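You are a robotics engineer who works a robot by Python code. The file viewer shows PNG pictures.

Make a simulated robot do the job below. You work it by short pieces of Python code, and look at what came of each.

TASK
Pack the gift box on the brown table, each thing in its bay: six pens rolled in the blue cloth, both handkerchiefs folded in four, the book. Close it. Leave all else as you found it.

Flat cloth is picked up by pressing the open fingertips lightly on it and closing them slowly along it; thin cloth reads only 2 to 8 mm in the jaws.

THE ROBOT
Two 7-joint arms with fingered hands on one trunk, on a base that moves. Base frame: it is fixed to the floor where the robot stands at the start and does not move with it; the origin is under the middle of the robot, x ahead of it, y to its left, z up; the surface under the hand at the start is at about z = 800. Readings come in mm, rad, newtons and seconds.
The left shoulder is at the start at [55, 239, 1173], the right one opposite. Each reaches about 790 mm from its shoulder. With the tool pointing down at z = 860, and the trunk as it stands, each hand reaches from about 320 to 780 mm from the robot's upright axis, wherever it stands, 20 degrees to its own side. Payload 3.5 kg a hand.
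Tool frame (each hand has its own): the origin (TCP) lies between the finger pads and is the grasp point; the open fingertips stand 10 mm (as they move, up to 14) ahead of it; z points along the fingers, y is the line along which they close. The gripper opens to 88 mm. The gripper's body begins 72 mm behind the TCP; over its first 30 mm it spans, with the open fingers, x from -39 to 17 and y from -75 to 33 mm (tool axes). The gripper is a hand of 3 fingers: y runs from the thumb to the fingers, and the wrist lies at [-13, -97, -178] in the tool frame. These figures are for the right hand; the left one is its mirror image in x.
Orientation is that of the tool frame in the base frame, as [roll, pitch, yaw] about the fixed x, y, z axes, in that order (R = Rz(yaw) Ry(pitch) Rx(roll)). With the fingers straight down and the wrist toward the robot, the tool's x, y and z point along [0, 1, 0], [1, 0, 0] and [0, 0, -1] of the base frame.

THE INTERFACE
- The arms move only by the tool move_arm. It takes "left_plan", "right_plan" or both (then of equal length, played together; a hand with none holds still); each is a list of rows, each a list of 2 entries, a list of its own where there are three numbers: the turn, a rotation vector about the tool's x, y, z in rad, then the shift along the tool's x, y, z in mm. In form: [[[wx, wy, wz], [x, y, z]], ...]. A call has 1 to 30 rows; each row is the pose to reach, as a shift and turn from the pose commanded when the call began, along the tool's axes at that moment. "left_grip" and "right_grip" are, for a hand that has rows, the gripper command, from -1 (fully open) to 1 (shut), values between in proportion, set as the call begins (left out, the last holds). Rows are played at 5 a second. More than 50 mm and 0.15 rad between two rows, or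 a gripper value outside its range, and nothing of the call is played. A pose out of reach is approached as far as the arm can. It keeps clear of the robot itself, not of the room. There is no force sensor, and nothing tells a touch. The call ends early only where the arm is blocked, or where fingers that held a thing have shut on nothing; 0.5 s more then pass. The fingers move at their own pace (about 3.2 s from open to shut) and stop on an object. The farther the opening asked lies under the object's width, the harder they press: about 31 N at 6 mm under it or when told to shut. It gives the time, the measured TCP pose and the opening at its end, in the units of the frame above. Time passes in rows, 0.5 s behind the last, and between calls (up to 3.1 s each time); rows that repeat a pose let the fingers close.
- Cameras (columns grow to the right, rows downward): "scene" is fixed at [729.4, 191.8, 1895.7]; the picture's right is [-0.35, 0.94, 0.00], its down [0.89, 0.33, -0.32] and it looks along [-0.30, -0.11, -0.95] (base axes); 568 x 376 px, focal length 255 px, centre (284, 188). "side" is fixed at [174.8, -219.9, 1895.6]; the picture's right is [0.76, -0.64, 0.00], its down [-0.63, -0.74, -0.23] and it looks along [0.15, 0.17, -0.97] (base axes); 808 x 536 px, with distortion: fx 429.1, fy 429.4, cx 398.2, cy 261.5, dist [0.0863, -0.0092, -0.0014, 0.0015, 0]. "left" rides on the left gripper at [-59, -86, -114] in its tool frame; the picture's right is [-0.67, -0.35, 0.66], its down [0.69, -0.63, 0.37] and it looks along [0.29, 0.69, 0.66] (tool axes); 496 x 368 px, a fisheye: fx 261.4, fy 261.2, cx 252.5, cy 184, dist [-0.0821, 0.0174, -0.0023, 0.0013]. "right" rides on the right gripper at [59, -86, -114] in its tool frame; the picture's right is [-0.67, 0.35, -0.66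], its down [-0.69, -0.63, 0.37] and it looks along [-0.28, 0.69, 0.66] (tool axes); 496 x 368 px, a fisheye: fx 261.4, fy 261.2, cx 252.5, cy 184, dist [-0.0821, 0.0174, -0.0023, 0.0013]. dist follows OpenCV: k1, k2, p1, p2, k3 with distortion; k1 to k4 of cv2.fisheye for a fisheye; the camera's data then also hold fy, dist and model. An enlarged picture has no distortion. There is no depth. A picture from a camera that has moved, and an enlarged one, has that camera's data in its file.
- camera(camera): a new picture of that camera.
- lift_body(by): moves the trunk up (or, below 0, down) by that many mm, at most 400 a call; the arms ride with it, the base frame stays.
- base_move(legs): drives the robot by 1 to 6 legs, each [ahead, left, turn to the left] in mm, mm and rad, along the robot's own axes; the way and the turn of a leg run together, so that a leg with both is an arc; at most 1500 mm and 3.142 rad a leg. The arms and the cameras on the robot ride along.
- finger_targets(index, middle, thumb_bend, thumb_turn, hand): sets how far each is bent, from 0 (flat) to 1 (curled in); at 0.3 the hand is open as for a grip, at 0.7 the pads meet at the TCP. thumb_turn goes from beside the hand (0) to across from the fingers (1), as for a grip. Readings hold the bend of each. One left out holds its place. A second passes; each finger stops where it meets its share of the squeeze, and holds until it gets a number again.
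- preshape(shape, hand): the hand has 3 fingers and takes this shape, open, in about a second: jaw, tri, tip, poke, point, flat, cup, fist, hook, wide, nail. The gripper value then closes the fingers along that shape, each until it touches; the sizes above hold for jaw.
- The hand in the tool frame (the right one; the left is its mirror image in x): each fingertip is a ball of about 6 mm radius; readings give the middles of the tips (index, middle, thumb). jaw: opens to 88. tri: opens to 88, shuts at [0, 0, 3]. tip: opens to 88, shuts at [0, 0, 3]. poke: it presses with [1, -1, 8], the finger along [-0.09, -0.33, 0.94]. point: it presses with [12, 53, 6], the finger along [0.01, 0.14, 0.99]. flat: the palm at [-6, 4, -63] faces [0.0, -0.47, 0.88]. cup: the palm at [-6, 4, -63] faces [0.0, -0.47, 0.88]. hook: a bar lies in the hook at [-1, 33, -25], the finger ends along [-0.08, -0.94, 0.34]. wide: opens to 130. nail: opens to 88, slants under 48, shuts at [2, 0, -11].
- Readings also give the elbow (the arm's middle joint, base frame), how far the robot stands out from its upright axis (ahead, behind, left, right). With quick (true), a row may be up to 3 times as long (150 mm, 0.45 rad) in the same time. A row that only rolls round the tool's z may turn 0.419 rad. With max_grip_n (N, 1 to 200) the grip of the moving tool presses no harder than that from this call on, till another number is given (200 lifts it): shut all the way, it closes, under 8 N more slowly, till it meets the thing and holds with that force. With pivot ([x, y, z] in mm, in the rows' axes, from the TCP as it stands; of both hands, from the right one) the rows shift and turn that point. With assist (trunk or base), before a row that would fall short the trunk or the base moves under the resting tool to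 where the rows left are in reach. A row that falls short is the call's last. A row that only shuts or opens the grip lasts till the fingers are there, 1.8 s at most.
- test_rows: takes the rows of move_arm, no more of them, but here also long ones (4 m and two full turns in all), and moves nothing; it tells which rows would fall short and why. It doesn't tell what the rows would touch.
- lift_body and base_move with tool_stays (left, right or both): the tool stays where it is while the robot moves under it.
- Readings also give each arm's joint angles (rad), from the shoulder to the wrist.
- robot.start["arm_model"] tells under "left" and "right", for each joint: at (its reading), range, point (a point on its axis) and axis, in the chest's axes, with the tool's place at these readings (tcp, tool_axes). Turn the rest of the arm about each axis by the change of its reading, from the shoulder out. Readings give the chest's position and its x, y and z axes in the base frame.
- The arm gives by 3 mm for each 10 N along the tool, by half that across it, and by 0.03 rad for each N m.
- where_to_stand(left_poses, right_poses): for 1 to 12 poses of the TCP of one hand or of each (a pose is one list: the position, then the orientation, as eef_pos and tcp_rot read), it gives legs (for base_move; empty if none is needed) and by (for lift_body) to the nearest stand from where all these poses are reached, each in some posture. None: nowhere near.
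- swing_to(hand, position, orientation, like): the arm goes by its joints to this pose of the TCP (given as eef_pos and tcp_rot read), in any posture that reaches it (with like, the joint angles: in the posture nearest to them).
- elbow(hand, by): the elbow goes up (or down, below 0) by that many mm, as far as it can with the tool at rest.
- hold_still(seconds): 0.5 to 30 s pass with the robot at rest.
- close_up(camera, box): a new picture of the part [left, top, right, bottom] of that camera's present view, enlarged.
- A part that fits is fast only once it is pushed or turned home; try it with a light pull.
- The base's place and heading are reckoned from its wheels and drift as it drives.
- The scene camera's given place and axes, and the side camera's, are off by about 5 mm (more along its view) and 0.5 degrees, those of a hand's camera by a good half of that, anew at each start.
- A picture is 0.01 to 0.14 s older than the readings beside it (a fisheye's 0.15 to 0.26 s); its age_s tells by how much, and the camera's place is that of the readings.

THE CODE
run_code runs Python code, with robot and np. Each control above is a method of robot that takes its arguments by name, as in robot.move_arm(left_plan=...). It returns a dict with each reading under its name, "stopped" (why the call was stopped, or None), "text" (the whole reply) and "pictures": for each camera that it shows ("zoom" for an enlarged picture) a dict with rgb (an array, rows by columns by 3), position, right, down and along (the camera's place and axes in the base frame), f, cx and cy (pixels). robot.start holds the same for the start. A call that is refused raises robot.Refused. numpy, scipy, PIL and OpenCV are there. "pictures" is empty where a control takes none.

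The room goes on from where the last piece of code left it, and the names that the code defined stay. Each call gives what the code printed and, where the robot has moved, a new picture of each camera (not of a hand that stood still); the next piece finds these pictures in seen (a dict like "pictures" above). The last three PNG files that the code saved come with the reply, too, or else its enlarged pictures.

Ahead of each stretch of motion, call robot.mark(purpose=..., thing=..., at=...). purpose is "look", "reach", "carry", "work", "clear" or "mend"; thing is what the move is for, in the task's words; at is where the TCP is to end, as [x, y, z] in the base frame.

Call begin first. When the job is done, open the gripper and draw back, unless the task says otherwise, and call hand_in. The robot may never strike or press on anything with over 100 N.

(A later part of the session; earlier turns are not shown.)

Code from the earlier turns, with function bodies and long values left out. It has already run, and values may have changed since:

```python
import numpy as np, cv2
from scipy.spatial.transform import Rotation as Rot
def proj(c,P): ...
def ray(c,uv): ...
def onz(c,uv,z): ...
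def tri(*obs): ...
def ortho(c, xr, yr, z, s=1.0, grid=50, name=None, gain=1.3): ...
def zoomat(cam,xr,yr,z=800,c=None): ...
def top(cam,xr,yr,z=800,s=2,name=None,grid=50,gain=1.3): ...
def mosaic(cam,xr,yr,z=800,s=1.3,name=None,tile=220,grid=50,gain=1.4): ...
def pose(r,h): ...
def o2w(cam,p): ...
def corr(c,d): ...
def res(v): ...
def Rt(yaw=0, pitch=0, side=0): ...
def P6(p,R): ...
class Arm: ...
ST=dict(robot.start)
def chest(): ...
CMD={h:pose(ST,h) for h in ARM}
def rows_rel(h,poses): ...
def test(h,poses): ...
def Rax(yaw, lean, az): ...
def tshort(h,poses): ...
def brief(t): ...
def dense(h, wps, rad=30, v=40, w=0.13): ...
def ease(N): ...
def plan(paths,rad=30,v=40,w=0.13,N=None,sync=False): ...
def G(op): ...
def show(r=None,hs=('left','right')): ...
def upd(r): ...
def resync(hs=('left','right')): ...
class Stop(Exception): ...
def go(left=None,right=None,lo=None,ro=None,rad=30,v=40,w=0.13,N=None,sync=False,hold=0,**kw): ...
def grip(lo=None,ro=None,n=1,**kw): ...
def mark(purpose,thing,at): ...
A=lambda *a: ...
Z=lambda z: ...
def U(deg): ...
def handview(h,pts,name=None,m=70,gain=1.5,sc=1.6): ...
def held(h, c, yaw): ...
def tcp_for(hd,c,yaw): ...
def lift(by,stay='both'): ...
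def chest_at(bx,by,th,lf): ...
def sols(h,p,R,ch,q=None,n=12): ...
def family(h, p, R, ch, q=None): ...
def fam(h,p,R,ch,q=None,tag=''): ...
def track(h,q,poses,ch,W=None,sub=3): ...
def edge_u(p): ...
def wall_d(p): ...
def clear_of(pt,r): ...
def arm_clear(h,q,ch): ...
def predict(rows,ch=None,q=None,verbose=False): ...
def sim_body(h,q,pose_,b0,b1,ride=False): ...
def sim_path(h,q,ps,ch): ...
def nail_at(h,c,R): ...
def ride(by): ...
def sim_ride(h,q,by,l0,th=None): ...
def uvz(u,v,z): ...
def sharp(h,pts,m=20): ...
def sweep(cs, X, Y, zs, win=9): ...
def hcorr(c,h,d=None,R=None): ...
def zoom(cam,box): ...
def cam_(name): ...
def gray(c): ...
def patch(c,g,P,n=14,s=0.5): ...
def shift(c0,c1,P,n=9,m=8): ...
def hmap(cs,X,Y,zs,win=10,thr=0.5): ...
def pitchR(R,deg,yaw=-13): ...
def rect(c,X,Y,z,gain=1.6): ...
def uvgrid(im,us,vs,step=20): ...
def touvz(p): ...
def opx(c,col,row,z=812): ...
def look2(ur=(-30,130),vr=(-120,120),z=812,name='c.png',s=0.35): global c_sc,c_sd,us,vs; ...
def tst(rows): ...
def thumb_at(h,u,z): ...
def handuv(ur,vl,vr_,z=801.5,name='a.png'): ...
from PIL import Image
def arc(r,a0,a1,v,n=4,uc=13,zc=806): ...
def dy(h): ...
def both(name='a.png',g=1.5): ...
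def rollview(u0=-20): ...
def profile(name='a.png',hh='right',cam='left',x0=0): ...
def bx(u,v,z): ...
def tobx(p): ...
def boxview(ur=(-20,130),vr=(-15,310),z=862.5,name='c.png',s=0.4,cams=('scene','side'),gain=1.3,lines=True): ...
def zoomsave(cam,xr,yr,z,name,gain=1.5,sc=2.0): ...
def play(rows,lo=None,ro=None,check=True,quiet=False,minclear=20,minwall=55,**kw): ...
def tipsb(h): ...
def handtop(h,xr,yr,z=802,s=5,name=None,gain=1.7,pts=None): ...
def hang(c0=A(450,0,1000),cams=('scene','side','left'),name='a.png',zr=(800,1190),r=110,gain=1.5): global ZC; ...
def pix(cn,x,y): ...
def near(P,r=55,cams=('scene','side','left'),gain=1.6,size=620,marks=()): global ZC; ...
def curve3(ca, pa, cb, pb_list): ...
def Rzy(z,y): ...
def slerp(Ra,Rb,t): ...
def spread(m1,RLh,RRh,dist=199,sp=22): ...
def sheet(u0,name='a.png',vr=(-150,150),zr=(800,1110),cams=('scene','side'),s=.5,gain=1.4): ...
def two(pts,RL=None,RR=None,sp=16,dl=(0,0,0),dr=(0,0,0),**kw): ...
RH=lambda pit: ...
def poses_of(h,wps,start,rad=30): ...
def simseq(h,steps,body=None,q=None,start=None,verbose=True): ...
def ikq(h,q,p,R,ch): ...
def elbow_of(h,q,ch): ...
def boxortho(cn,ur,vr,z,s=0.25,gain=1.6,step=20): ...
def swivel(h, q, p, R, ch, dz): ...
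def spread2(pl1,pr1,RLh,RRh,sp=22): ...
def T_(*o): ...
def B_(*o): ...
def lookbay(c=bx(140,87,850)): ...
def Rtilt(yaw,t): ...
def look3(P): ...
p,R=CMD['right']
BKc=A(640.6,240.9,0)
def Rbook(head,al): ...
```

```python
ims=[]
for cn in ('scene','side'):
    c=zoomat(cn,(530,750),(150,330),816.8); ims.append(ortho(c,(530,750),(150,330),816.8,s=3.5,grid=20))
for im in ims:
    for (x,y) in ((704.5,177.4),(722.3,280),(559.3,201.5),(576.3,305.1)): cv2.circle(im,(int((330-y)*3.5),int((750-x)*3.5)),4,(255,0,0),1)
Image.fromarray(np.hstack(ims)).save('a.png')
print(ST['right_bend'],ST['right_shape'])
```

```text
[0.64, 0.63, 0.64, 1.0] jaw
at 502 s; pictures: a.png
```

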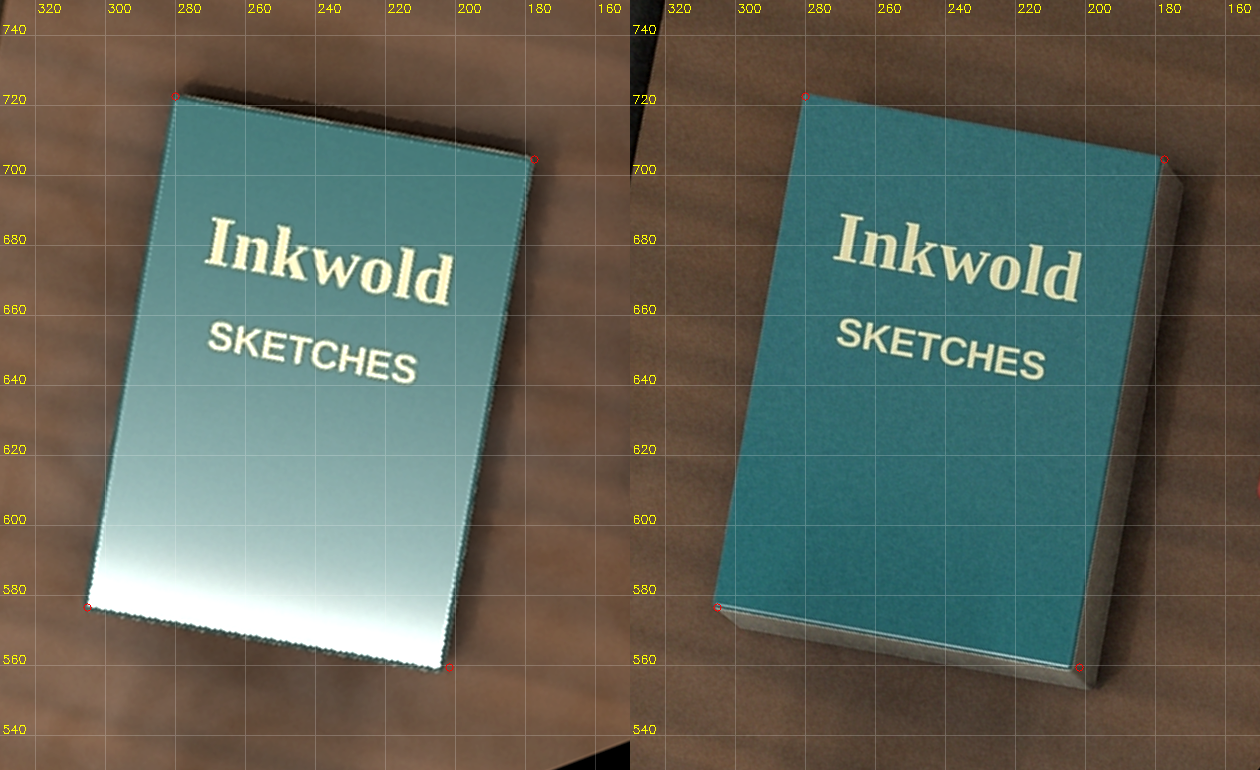

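```python
BKc=A(640.4,241.6,0); Rb=Rbook(-9.7,25)
mark('reach','book',BKc+Z(805))
r=upd(robot.preshape(shape='wide',hand='right')); print(r['right_fingertips'],r['right_opening'],r['right_bend'])
path=[(A(690,-40,935),Rb),(BKc+A(0,-25,885),Rb),(BKc+Z(850),Rb,18)]
rows=plan({'right':path},50,42,0.13); predict(rows,verbose=True)
play(rows)
print(ST['right_fingertips'],ST['right_opening'])
near(BKc+Z(825),r=100,cams=('scene','side'),size=560)
c=cam_('right'); im=np.clip(c['rgb']*1.7,0,255).astype(np.uint8); im=cv2.resize(im,None,fx=2.5,fy=2.5,interpolation=cv2.INTER_CUBIC)
for (x,y) in ((704.5,177.4),(722.3,280),(559,203),(576.3,305.1)):
    q=proj(c,A(x,y,816.8))*2.5; cv2.circle(im,(int(q[0]),int(q[1])),5,(255,0,0),1)
Image.fromarray(im).save('c.png')
```

```text
[[5.5, 67.8, -10.3], [-8.9, 66.1, -7.9], [-0.5, -68.9, -10.9]] 126.4 [0.16, 0.19, 0.0, 1.0]
right table/wall clearance [107.  99.] end elbow [385. -68. 982.] q [ 1.93 -0.13 -0.79  0.57  1.29 -1.15 -0.22] max err 0.2
Traceback (most recent call last):
  File "code208", line 6, in <module>
    play(rows)
    ~~~~^^^^^^
  File "code115", line 10, in play
    return _play0(rows,lo,ro,check,quiet,**kw)
  File "code10", line 56, in play
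    if 'fall short' in t: raise Stop(t)
                          ^^^^^^^^^^^^^
Stop: right hand would fall short: row 15, 16 (row 15: the arm would meet the robot's body; short by 6.0 mm and 0.0 rad; no clear posture reaches the last pose from here; it does with the base 100.0 mm ahead and 0.0 to the left; it does with the tool turned by [0.14, -0.209, 0.07] rad about the base axes; with assist the robot looks for a place from which the rows are in reach)
right fingertips at the last pose, as now bent (base frame): [[642.0, 310.0, 856.0], [655.0, 306.0, 859.0], [625.0, 174.0, 858.0]]
at 503 s; pictures: scene, right, side
```

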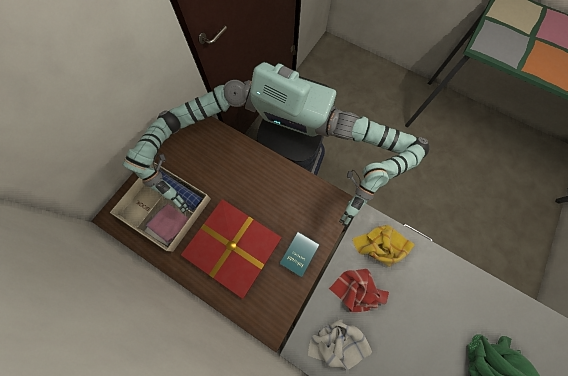

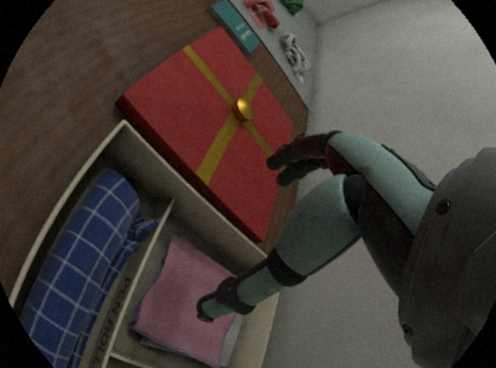

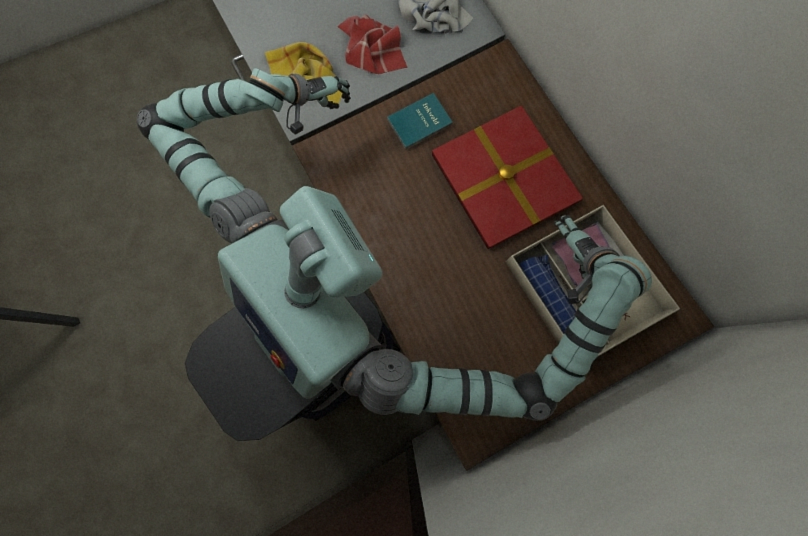

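```python
def P6(p,R): return [float(a) for a in p]+[float(a) for a in Rot.from_matrix(R).as_euler('xyz')]
for al in (15,20,25):
    ps=[P6(BKc+Z(800),Rbook(-9.7,al)),P6(BKc+Z(880),Rbook(-9.7,al)),P6(bx(180,200,832),Rbook(-10.4,al)),P6(bx(180,200,890),Rbook(-10.4,al))]
    try: print(al,robot.where_to_stand(right_poses=ps)['text'])
    except Exception as e: print(e)
print(ST['stands out'],ST['robot x, y, heading'])
for th,al in ((10,22),(13,20),(15,18),(18,15)):
    print('--- turn',th,'tilt',al)
    Rb=Rbook(-9.6,al); Rq=Rbook(-10.4,al)
    simseq('right',[('ride',(0,0,th,0)),('path',[(BKc+A(0,-25,885),Rb),(BKc+Z(798),Rb)]),('path',[(BKc+Z(880),Rb),(A(745,-30,905),Rb),(A(760,-250,905),Rq),(bx(180,200,895),Rq),(bx(180,200,832),Rq)])])
```

```text
15 legs: [[75.0, -75.0, 0.0], [0.0, 0.0, 0.524]]
by: 0.0
20 legs: [[75.0, -75.0, 0.0], [0.0, 0.0, 0.524]]
by: 0.0
25 legs: [[75.0, 0.0, 0.0], [0.0, 0.0, 0.262]]
by: 0.0
[680.0, 240.0, 610.0, 520.0] [1.6, -1.4, -0.01]
--- turn 10 tilt 22
right ride clear [121.  95.] err 0.1 q [ 1.37  1.12 -0.37  1.42  2.22 -1.83 -0.18] elbow [ 416. -383.  974.] p [ 672. -167.  950.]
right path clear [ 72. 171.] err 0.3 q [ 1.64  0.17 -0.84  0.99  1.22 -1.24  0.02] elbow [438. -97. 925.] p [640. 242. 798.]
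right path clear [75. 74.] err 0.3 q [ 0.97  1.25 -0.06  0.89  2.24 -1.79 -1.09] elbow [ 355. -443.  940.] p [ 697. -435.  832.]
--- turn 13 tilt 20
right ride clear [121.  96.] err 0.1 q [ 1.37  1.12 -0.37  1.42  2.22 -1.83 -0.18] elbow [ 435. -361.  974.] p [ 680. -132.  950.]
right path clear [ 66. 197.] err 0.3 q [ 1.59  0.26 -0.82  1.07  1.25 -1.29  0.07] elbow [ 452. -100.  919.] p [640. 242. 798.]
right path clear [69. 74.] err 0.3 q [ 0.89  1.31 -0.01  0.88  2.3  -1.83 -1.07] elbow [ 362. -439.  945.] p [ 697. -435.  832.]
--- turn 15 tilt 18
right ride clear [121.  97.] err 0.1 q [ 1.37  1.12 -0.37  1.42  2.22 -1.83 -0.18] elbow [ 448. -346.  974.] p [ 684. -108.  950.]
right path clear [ 63. 214.] err 0.3 q [ 1.57  0.31 -0.81  1.12  1.29 -1.32  0.09] elbow [ 461. -102.  916.] p [640. 242. 798.]
right path clear [66. 74.] err 0.3 q [ 0.86  1.34  0.01  0.84  2.34 -1.87 -1.06] elbow [ 369. -433.  950.] p [ 697. -435.  832.]
--- turn 18 tilt 15
right ride clear [121.  99.] err 0.1 q [ 1.37  1.12 -0.37  1.42  2.22 -1.83 -0.18] elbow [ 465. -322.  974.] p [689. -72. 950.]
right path clear [ 60. 241.] err 0.3 q [ 1.53  0.39 -0.78  1.18  1.34 -1.36  0.13] elbow [ 474. -104.  913.] p [640. 242. 798.]
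right path clear [63. 74.] err 0.3 q [ 0.8   1.39  0.03  0.77  2.41 -1.93 -1.04] elbow [ 381. -424.  959.] p [ 697. -435.  832.]
at 503 s; pictures: scene, side
```

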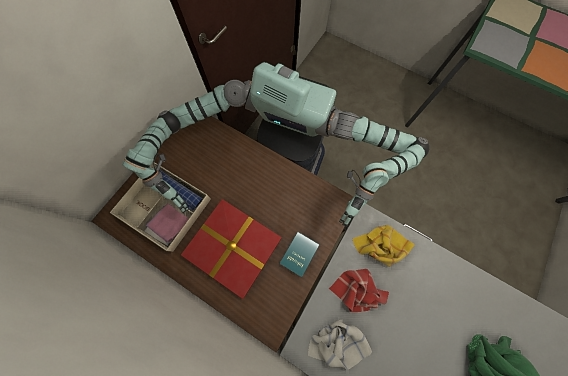

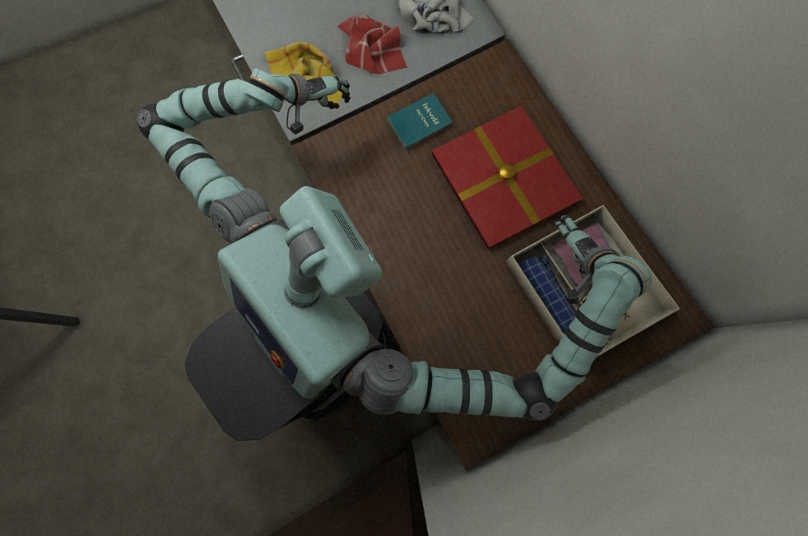

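```python
mark('reach','book',BKc+Z(807))
r=upd(robot.base_move(legs=[[0,0,0.23]])); show(r); print(r['robot x, y, heading'],r['stopped']); resync()
Rb=Rbook(-9.7,20)
path=[(BKc+A(0,-25,895),Rb),(BKc+Z(845),Rb,18)]
rows=plan({'right':path},40,42,0.13); predict(rows,verbose=True)
print(tst({'right':rows['right']+[(BKc+Z(825),Rb),(BKc+Z(807),Rb)]}))
```

```text
left p [378.3 447.9 939.8] err [-90.3  97.6  -1. ] rot 0.229 open 15.6 elbow [-27.0, 549.0, 974.0] q [-0.24, 1.44, 0.97, 2.38, 1.63, -1.23, 0.93] 
    tips [[392.2, 444.4, 941.8], [390.5, 457.7, 941.5], [365.7, 447.5, 933.5]]
right p [ 682.6 -130.3  947.5] err [ 49.3 150.7  -2.5] rot 0.232 open 129.1 elbow [437.0, -361.0, 970.0] q [1.38, 1.13, -0.36, 1.43, 2.22, -1.83, -0.18] 
    tips [[683.3, -58.7, 960.1], [697.0, -61.1, 962.3], [672.4, -201.3, 957.1]]
t 504.0 stopped None chest [72.7, 15.7, 1001.1]
[-2.8, 0.8, 0.216] None
right table/wall clearance [ 89. 204.] end elbow [462. -99. 942.] q [ 1.69  0.29 -0.8   1.11  1.33 -1.4   0.13] max err 0.3
OK
at 504 s; pictures: scene, right, left, side
```

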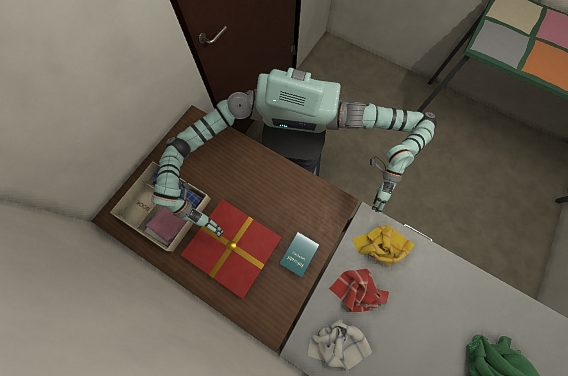

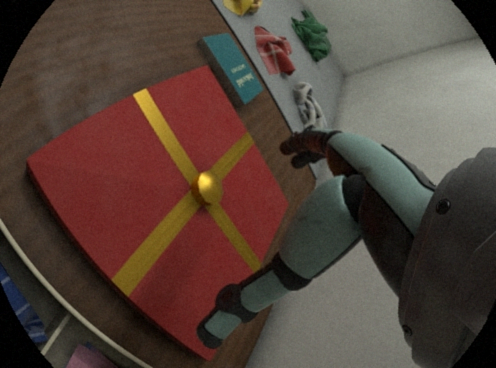

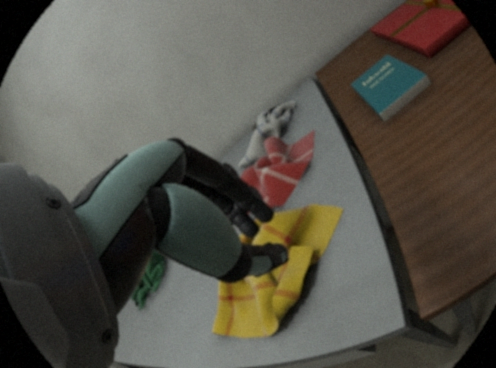

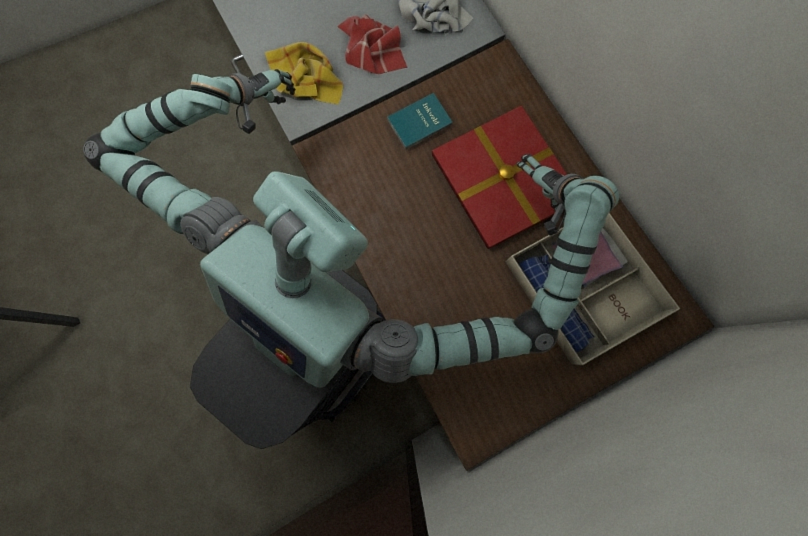

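```python
WO=lambda o:o*88/130.
play(rows,ro=WO(122))
print(ST['right_fingertips'],ST['right_opening'])
def handmarks(pts,h='right',name='c.png',k=2.5,g=1.7):
    c=cam_(h); im=np.clip(c['rgb']*g,0,255).astype(np.uint8); im=cv2.resize(im,None,fx=k,fy=k,interpolation=cv2.INTER_CUBIC)
    for P in pts:
        q=(proj(c,P)+0.5)*k-0.5; cv2.circle(im,(int(q[0]),int(q[1])),5,(255,0,0),1)
    Image.fromarray(im).save(name); return c
near(BKc+Z(825),r=100,cams=('scene','side'),size=560,marks=list(tipsb('right')))
bkc=[A(x,y,816.8) for (x,y) in ((704.5,177.4),(722.3,280),(559,203),(576.3,305.1))]
handmarks(bkc);
```

```text
right p [640.2 242.7 844.4] err [-0.2  1.1 -0.6] rot 0.006 open 122.9 elbow [462.0, -99.0, 941.0] q [1.68, 0.29, -0.8, 1.12, 1.32, -1.4, 0.14] 
    tips [[644.0, 309.1, 850.5], [657.7, 307.6, 854.7], [625.7, 177.0, 853.1]]
t 506.9 stopped None chest [72.4, 16.8, 1001.8]
[[5.1, 66.0, -8.5], [-9.3, 66.9, -7.7], [-0.2, -67.2, -9.1]] 122.9
at 507 s; pictures: scene, right, side, a.png, b.png, c.png
```

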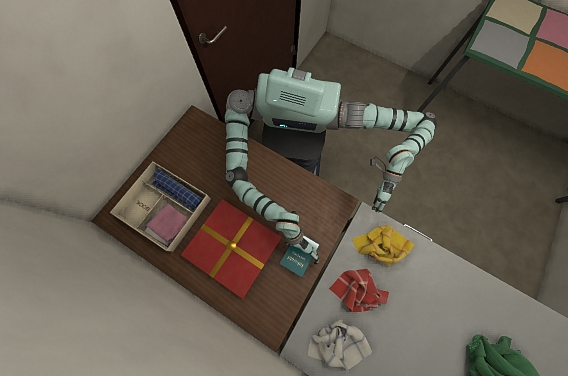

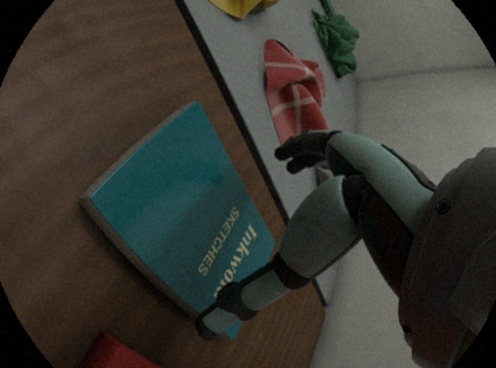

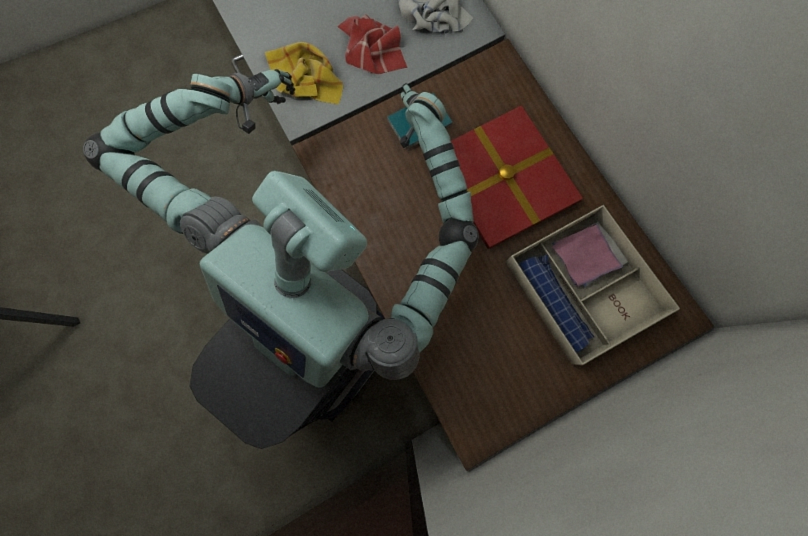

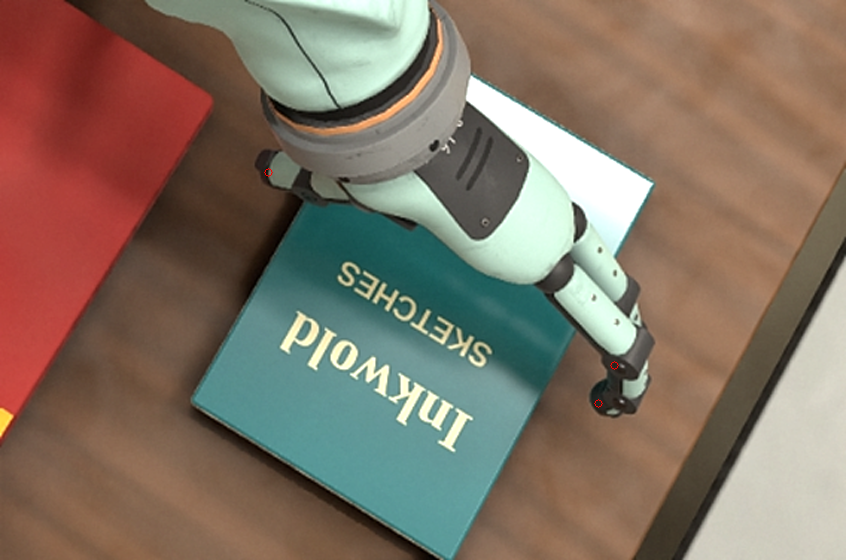

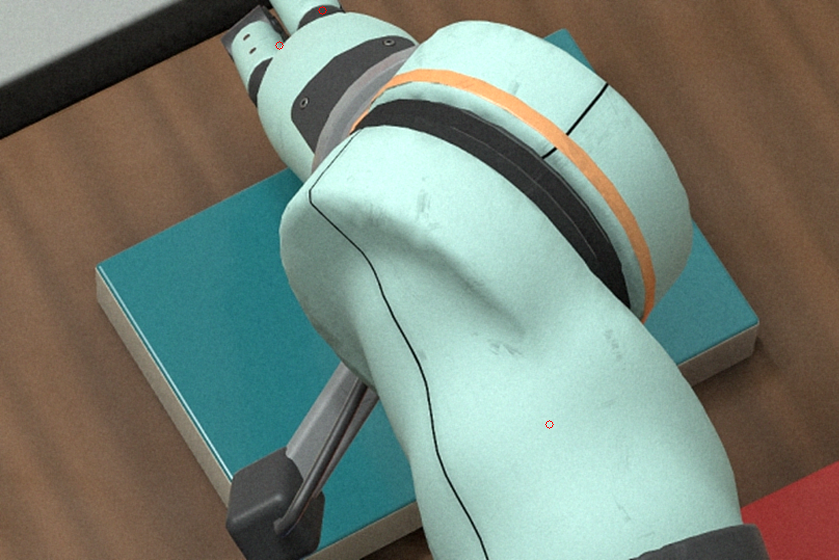

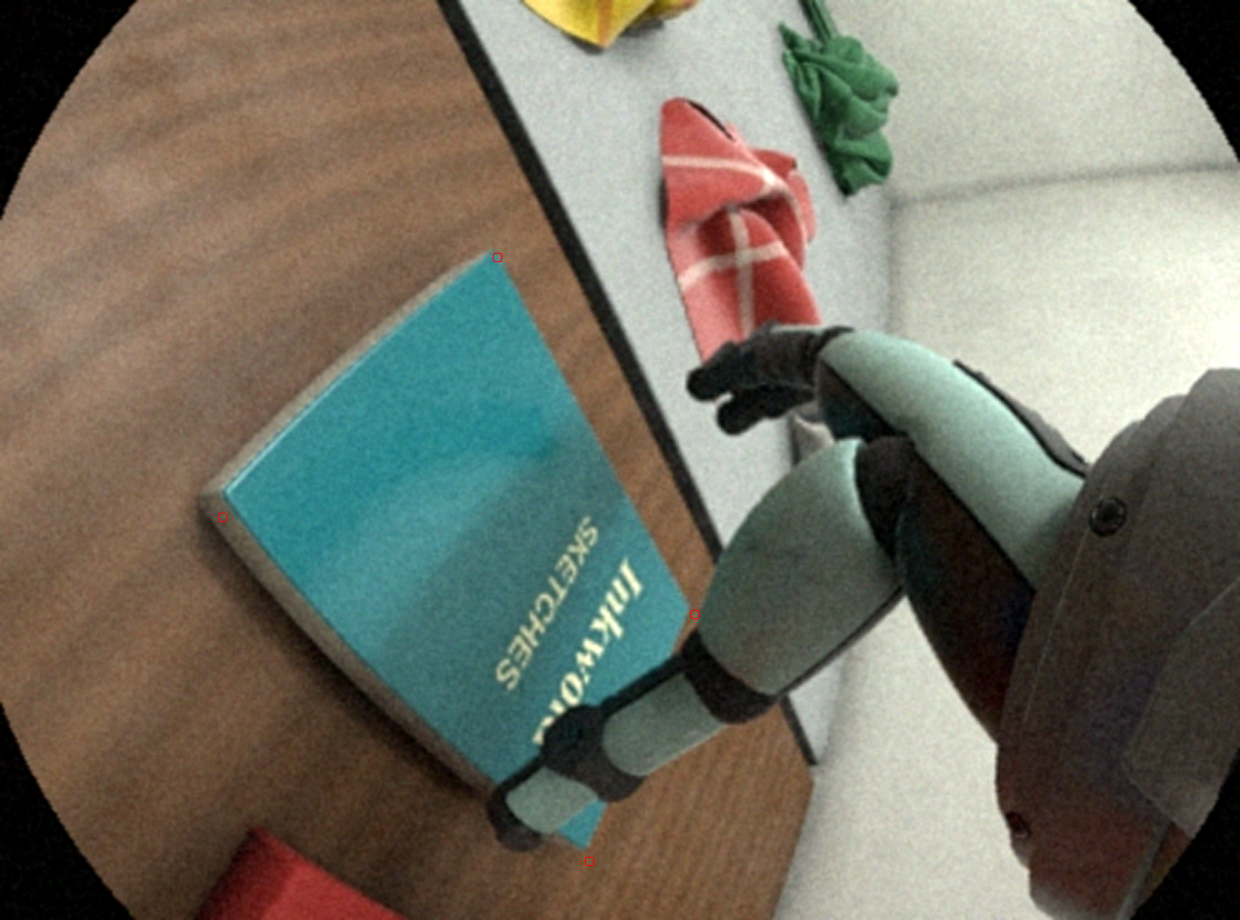

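```python
c=cam_('right')
for n,(x,y) in (('NR',(226,493)),('NL',(491,251)),('FR',(587,848)),('NRbottom',(201,497))):
    print(n,[onz(c,(np.array([x,y])+0.5)/2.5-0.5,zz).round(1) for zz in ((816.8,819) if n!='NRbottom' else (800.7,803))])
ortho(c,(530,750),(150,330),816.8,s=3.5,grid=20,name='a.png',gain=1.7);
```

```text
NR [array([557. , 207. , 816.8]), array([556.4, 206.4, 819. ])]
NL [array([573.5, 304.3, 816.8]), array([572.6, 301.8, 819. ])]
FR [array([700.5, 181.4, 816.8]), array([697.1, 181.2, 819. ])]
NRbottom [array([556.9, 207.2, 800.7]), array([556.3, 206.6, 803. ])]
at 507 s; pictures: a.png
```

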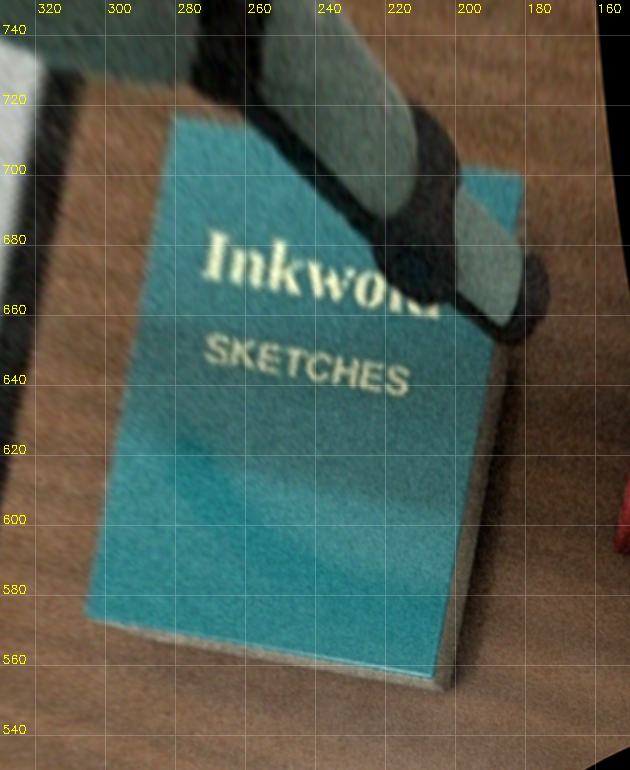

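```python
AL=17; Rb=Rbook(-9.7,AL); Pg=A(640.4,242.6,807.3)
go(right=[(Pg+Z(14),Rb,14),(Pg,Rb,8)],rad=8)
print(ST['right_fingertips'],ST['right_opening'])
play({'right':[(Pg,Rb)]*4},ro=WO(90),check=False,max_grip_n=22)
print(ST['right_fingertips'],ST['right_opening'],ST['right_bend'])
handmarks(bkc);
```

```text
right p [640.6 243.5 806.8] err [ 0.2  0.9 -0.5] rot 0.004 open 122.9 elbow [457.0, -98.0, 923.0] q [1.63, 0.26, -0.8, 1.06, 1.32, -1.33, 0.08] 
    tips [[644.7, 309.8, 813.3], [658.7, 308.3, 816.8], [626.6, 177.7, 815.7]]
t 508.4 stopped None chest [72.3, 16.7, 1001.8]
[[5.1, 66.0, -8.5], [-9.3, 66.9, -7.7], [-0.2, -67.2, -9.1]] 122.9
right p [640.5 243.6 807.9] err [0.1 1.  0.6] rot 0.004 open 104.9 elbow [457.0, -98.0, 924.0] q [1.63, 0.26, -0.8, 1.07, 1.32, -1.33, 0.08] 
    tips [[644.8, 301.0, 808.3], [658.8, 297.3, 811.2], [629.2, 186.2, 811.3]]
t 510.1 stopped None chest [72.1, 16.6, 1001.8]
[[5.3, 57.3, -1.9], [-9.3, 56.0, -0.5], [0.2, -58.5, -3.7]] 104.9 [0.26, 0.26, 0.0, 1.0]
at 510 s; pictures: scene, right, side, c.png
```

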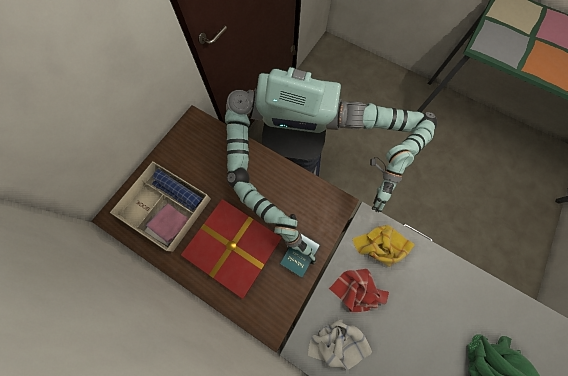

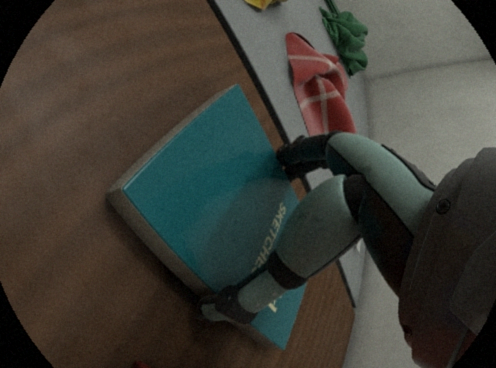

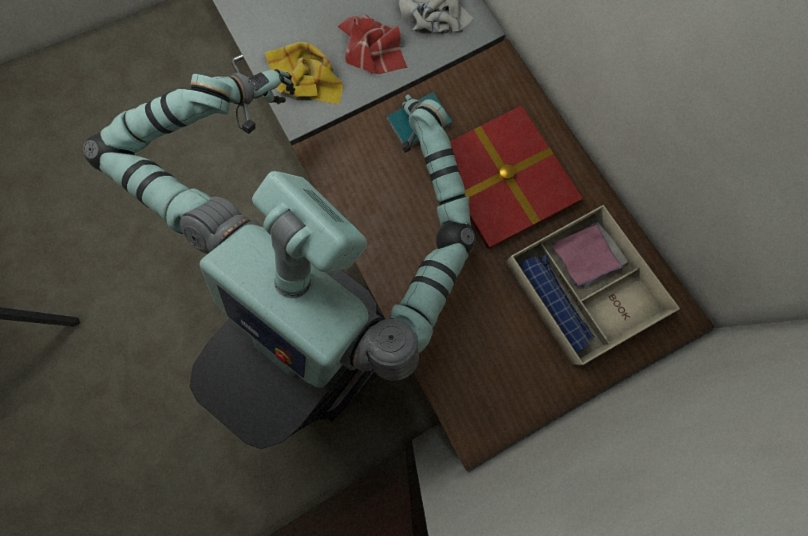

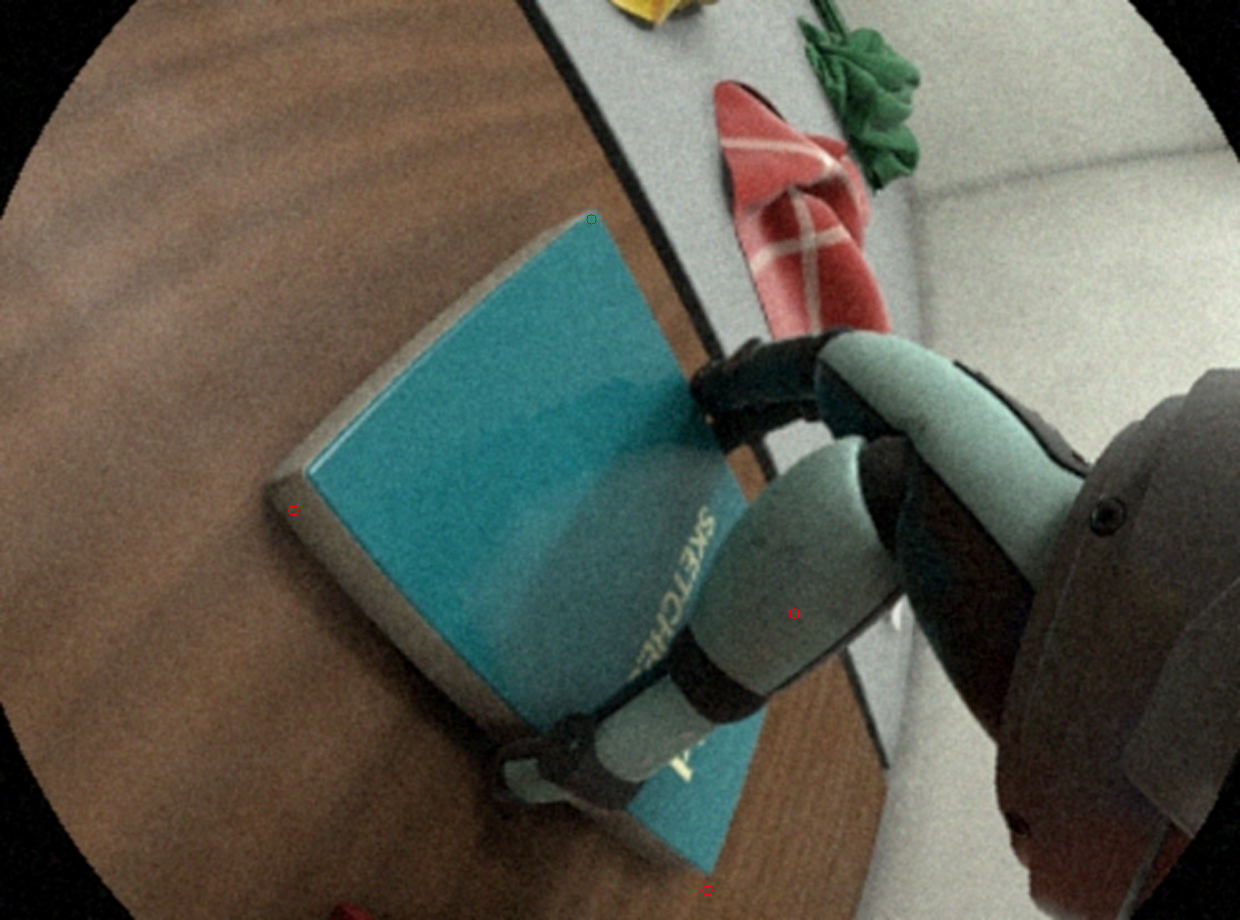

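```python
mark('carry','book',bx(180,200,842))
go(right=[(Pg+Z(14),Rb,7),(Pg+A(8,-12,75),Rb,20)],rad=10)
print(ST['right_fingertips'],ST['right_opening'],ST['right_bend'])
P=pose(ST,'right')[0]
near(P,r=105,cams=('scene','side'),size=560)
handmarks([b+(P-A(640.5,243.6,807.9)) for b in bkc]);
```

```text
right p [648.2 231.3 881.8] err [-0.2  0.7 -0.5] rot 0.004 open 102.2 elbow [466.0, -100.0, 963.0] q [1.74, 0.31, -0.74, 1.07, 1.45, -1.48, 0.12] 
    tips [[652.2, 286.0, 881.3], [666.5, 284.0, 884.3], [637.5, 173.8, 884.6]]
t 511.9 stopped None chest [72.6, 16.8, 1001.7]
[[5.4, 54.6, -1.2], [-9.3, 55.1, 0.1], [-0.2, -58.5, -2.8]] 102.2 [0.28, 0.27, 0.01, 0.99]
at 512 s; pictures: scene, right, side, a.png, b.png, c.png
```

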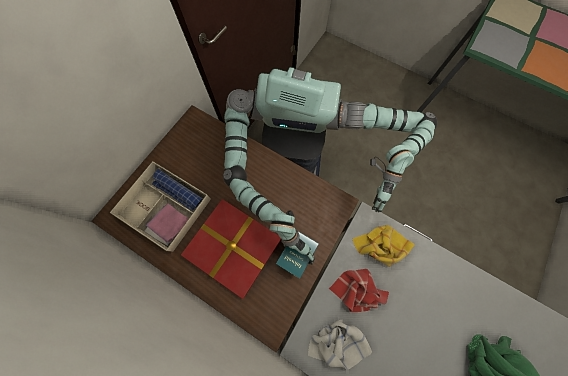

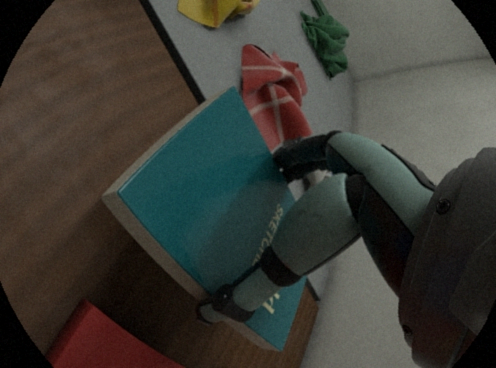

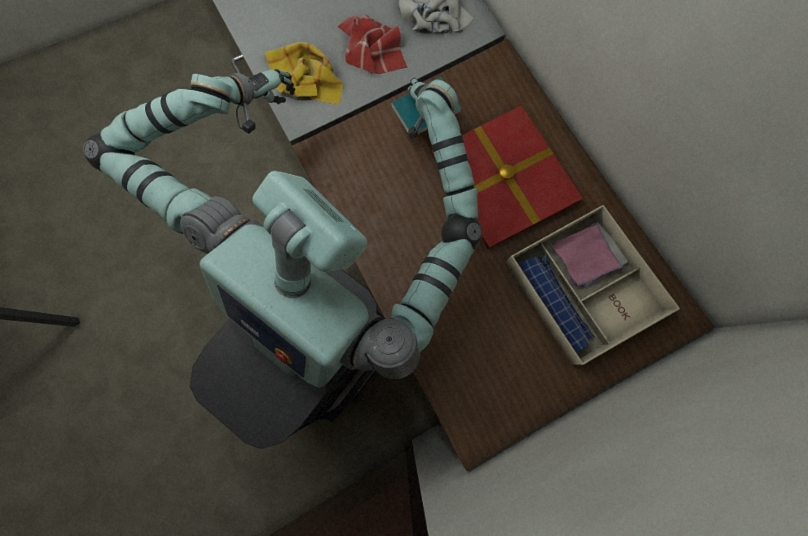

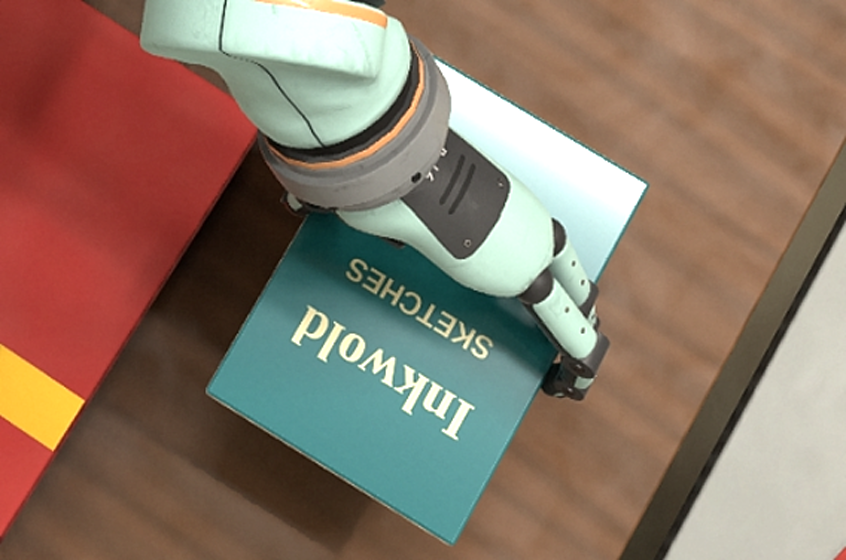

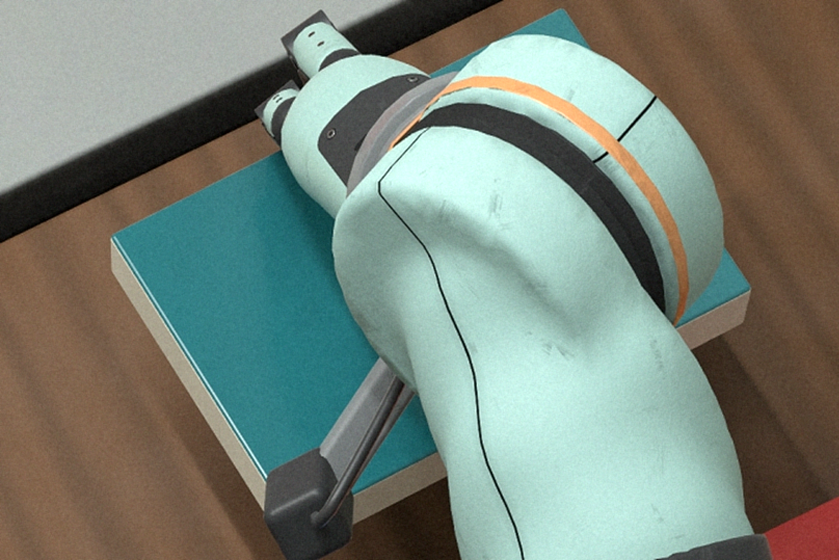

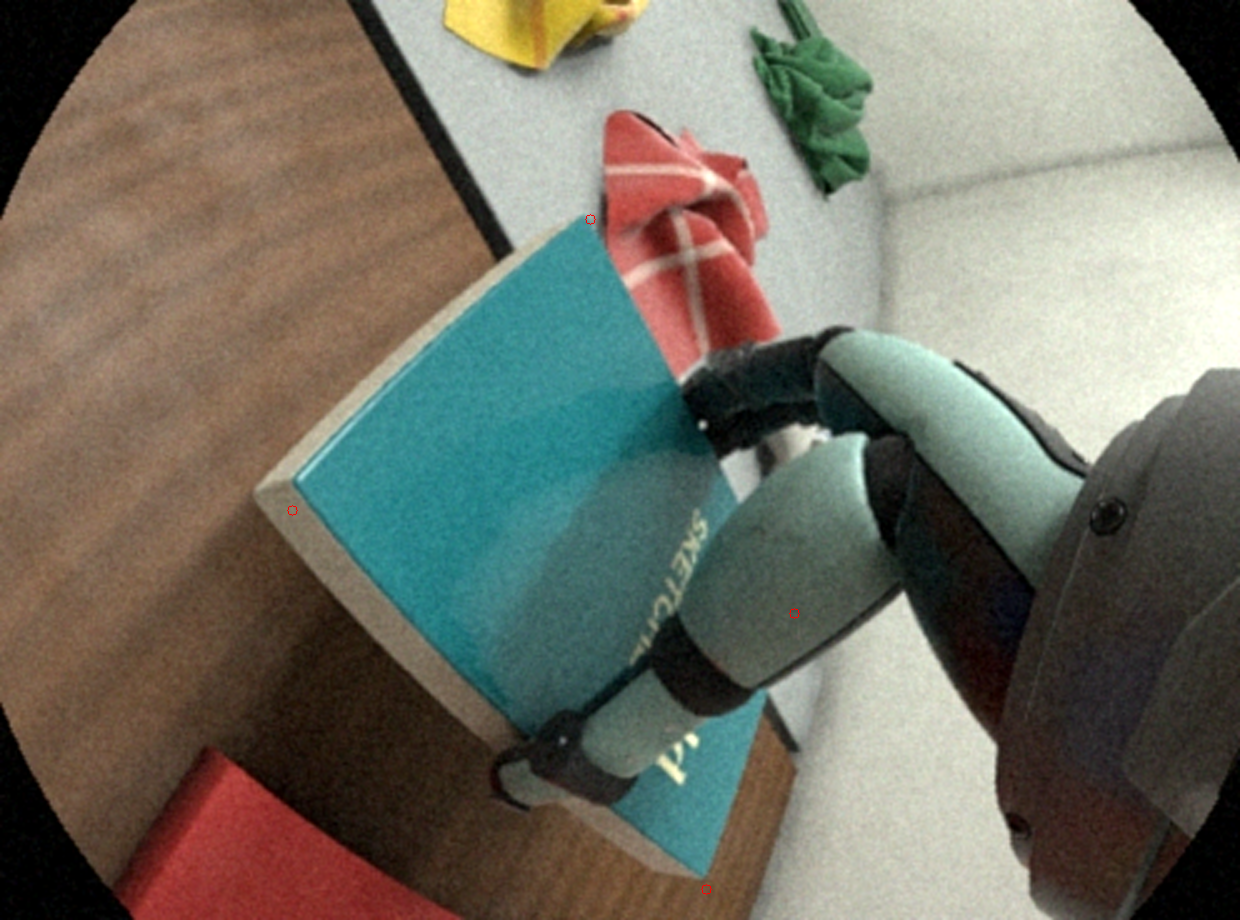

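```python
Rq=Rbook(-10.4,AL)
path=[(A(730,0,900),Rb),(A(745,-240,900),Rq),(bx(179,200,885),Rq,26)]
rows=plan({'right':path},120,36,0.13); predict(rows,verbose=True); print(len(rows['right']))
print(tst({'right':rows['right']+[(bx(179,200,842),Rq)]}))
play(rows)
print(ST['right_fingertips'],ST['right_opening'],tobx(pose(ST,'right')[0]))
near(bx(180,215,870),r=120,cams=('scene','side'),size=600)
handmarks([bx(u,v,z) for u,v,z in ((0,295,862.5),(267,295,862.5),(267,-1,862.5),(0,-1,862.5),(96,175,834.5),(263,175,834.5),(93.5,292,834.5))]);
```

```text
right table/wall clearance [95. 74.] end elbow [ 381. -427.  977.] q [ 1.1   1.36 -0.08  0.78  2.38 -2.04 -0.93] max err 0.3
23
OK
right p [ 695.4 -435.1  885.6] err [-0.2 -0.4  0.6] rot 0.004 open 102.2 elbow [378.0, -430.0, 977.0] q [1.09, 1.37, -0.09, 0.79, 2.39, -2.03, -0.92] 
    tips [[700.0, -380.8, 885.7], [713.9, -383.8, 888.3], [684.3, -492.6, 888.1]]
t 517.7 stopped None chest [72.5, 15.5, 1001.8]
[[5.0, 54.2, -1.4], [-9.4, 53.8, 0.2], [-0.2, -58.5, -2.8]] 102.2 [178.914 200.395 885.6  ]
at 518 s; pictures: scene, right, side, a.png, b.png, c.png
```

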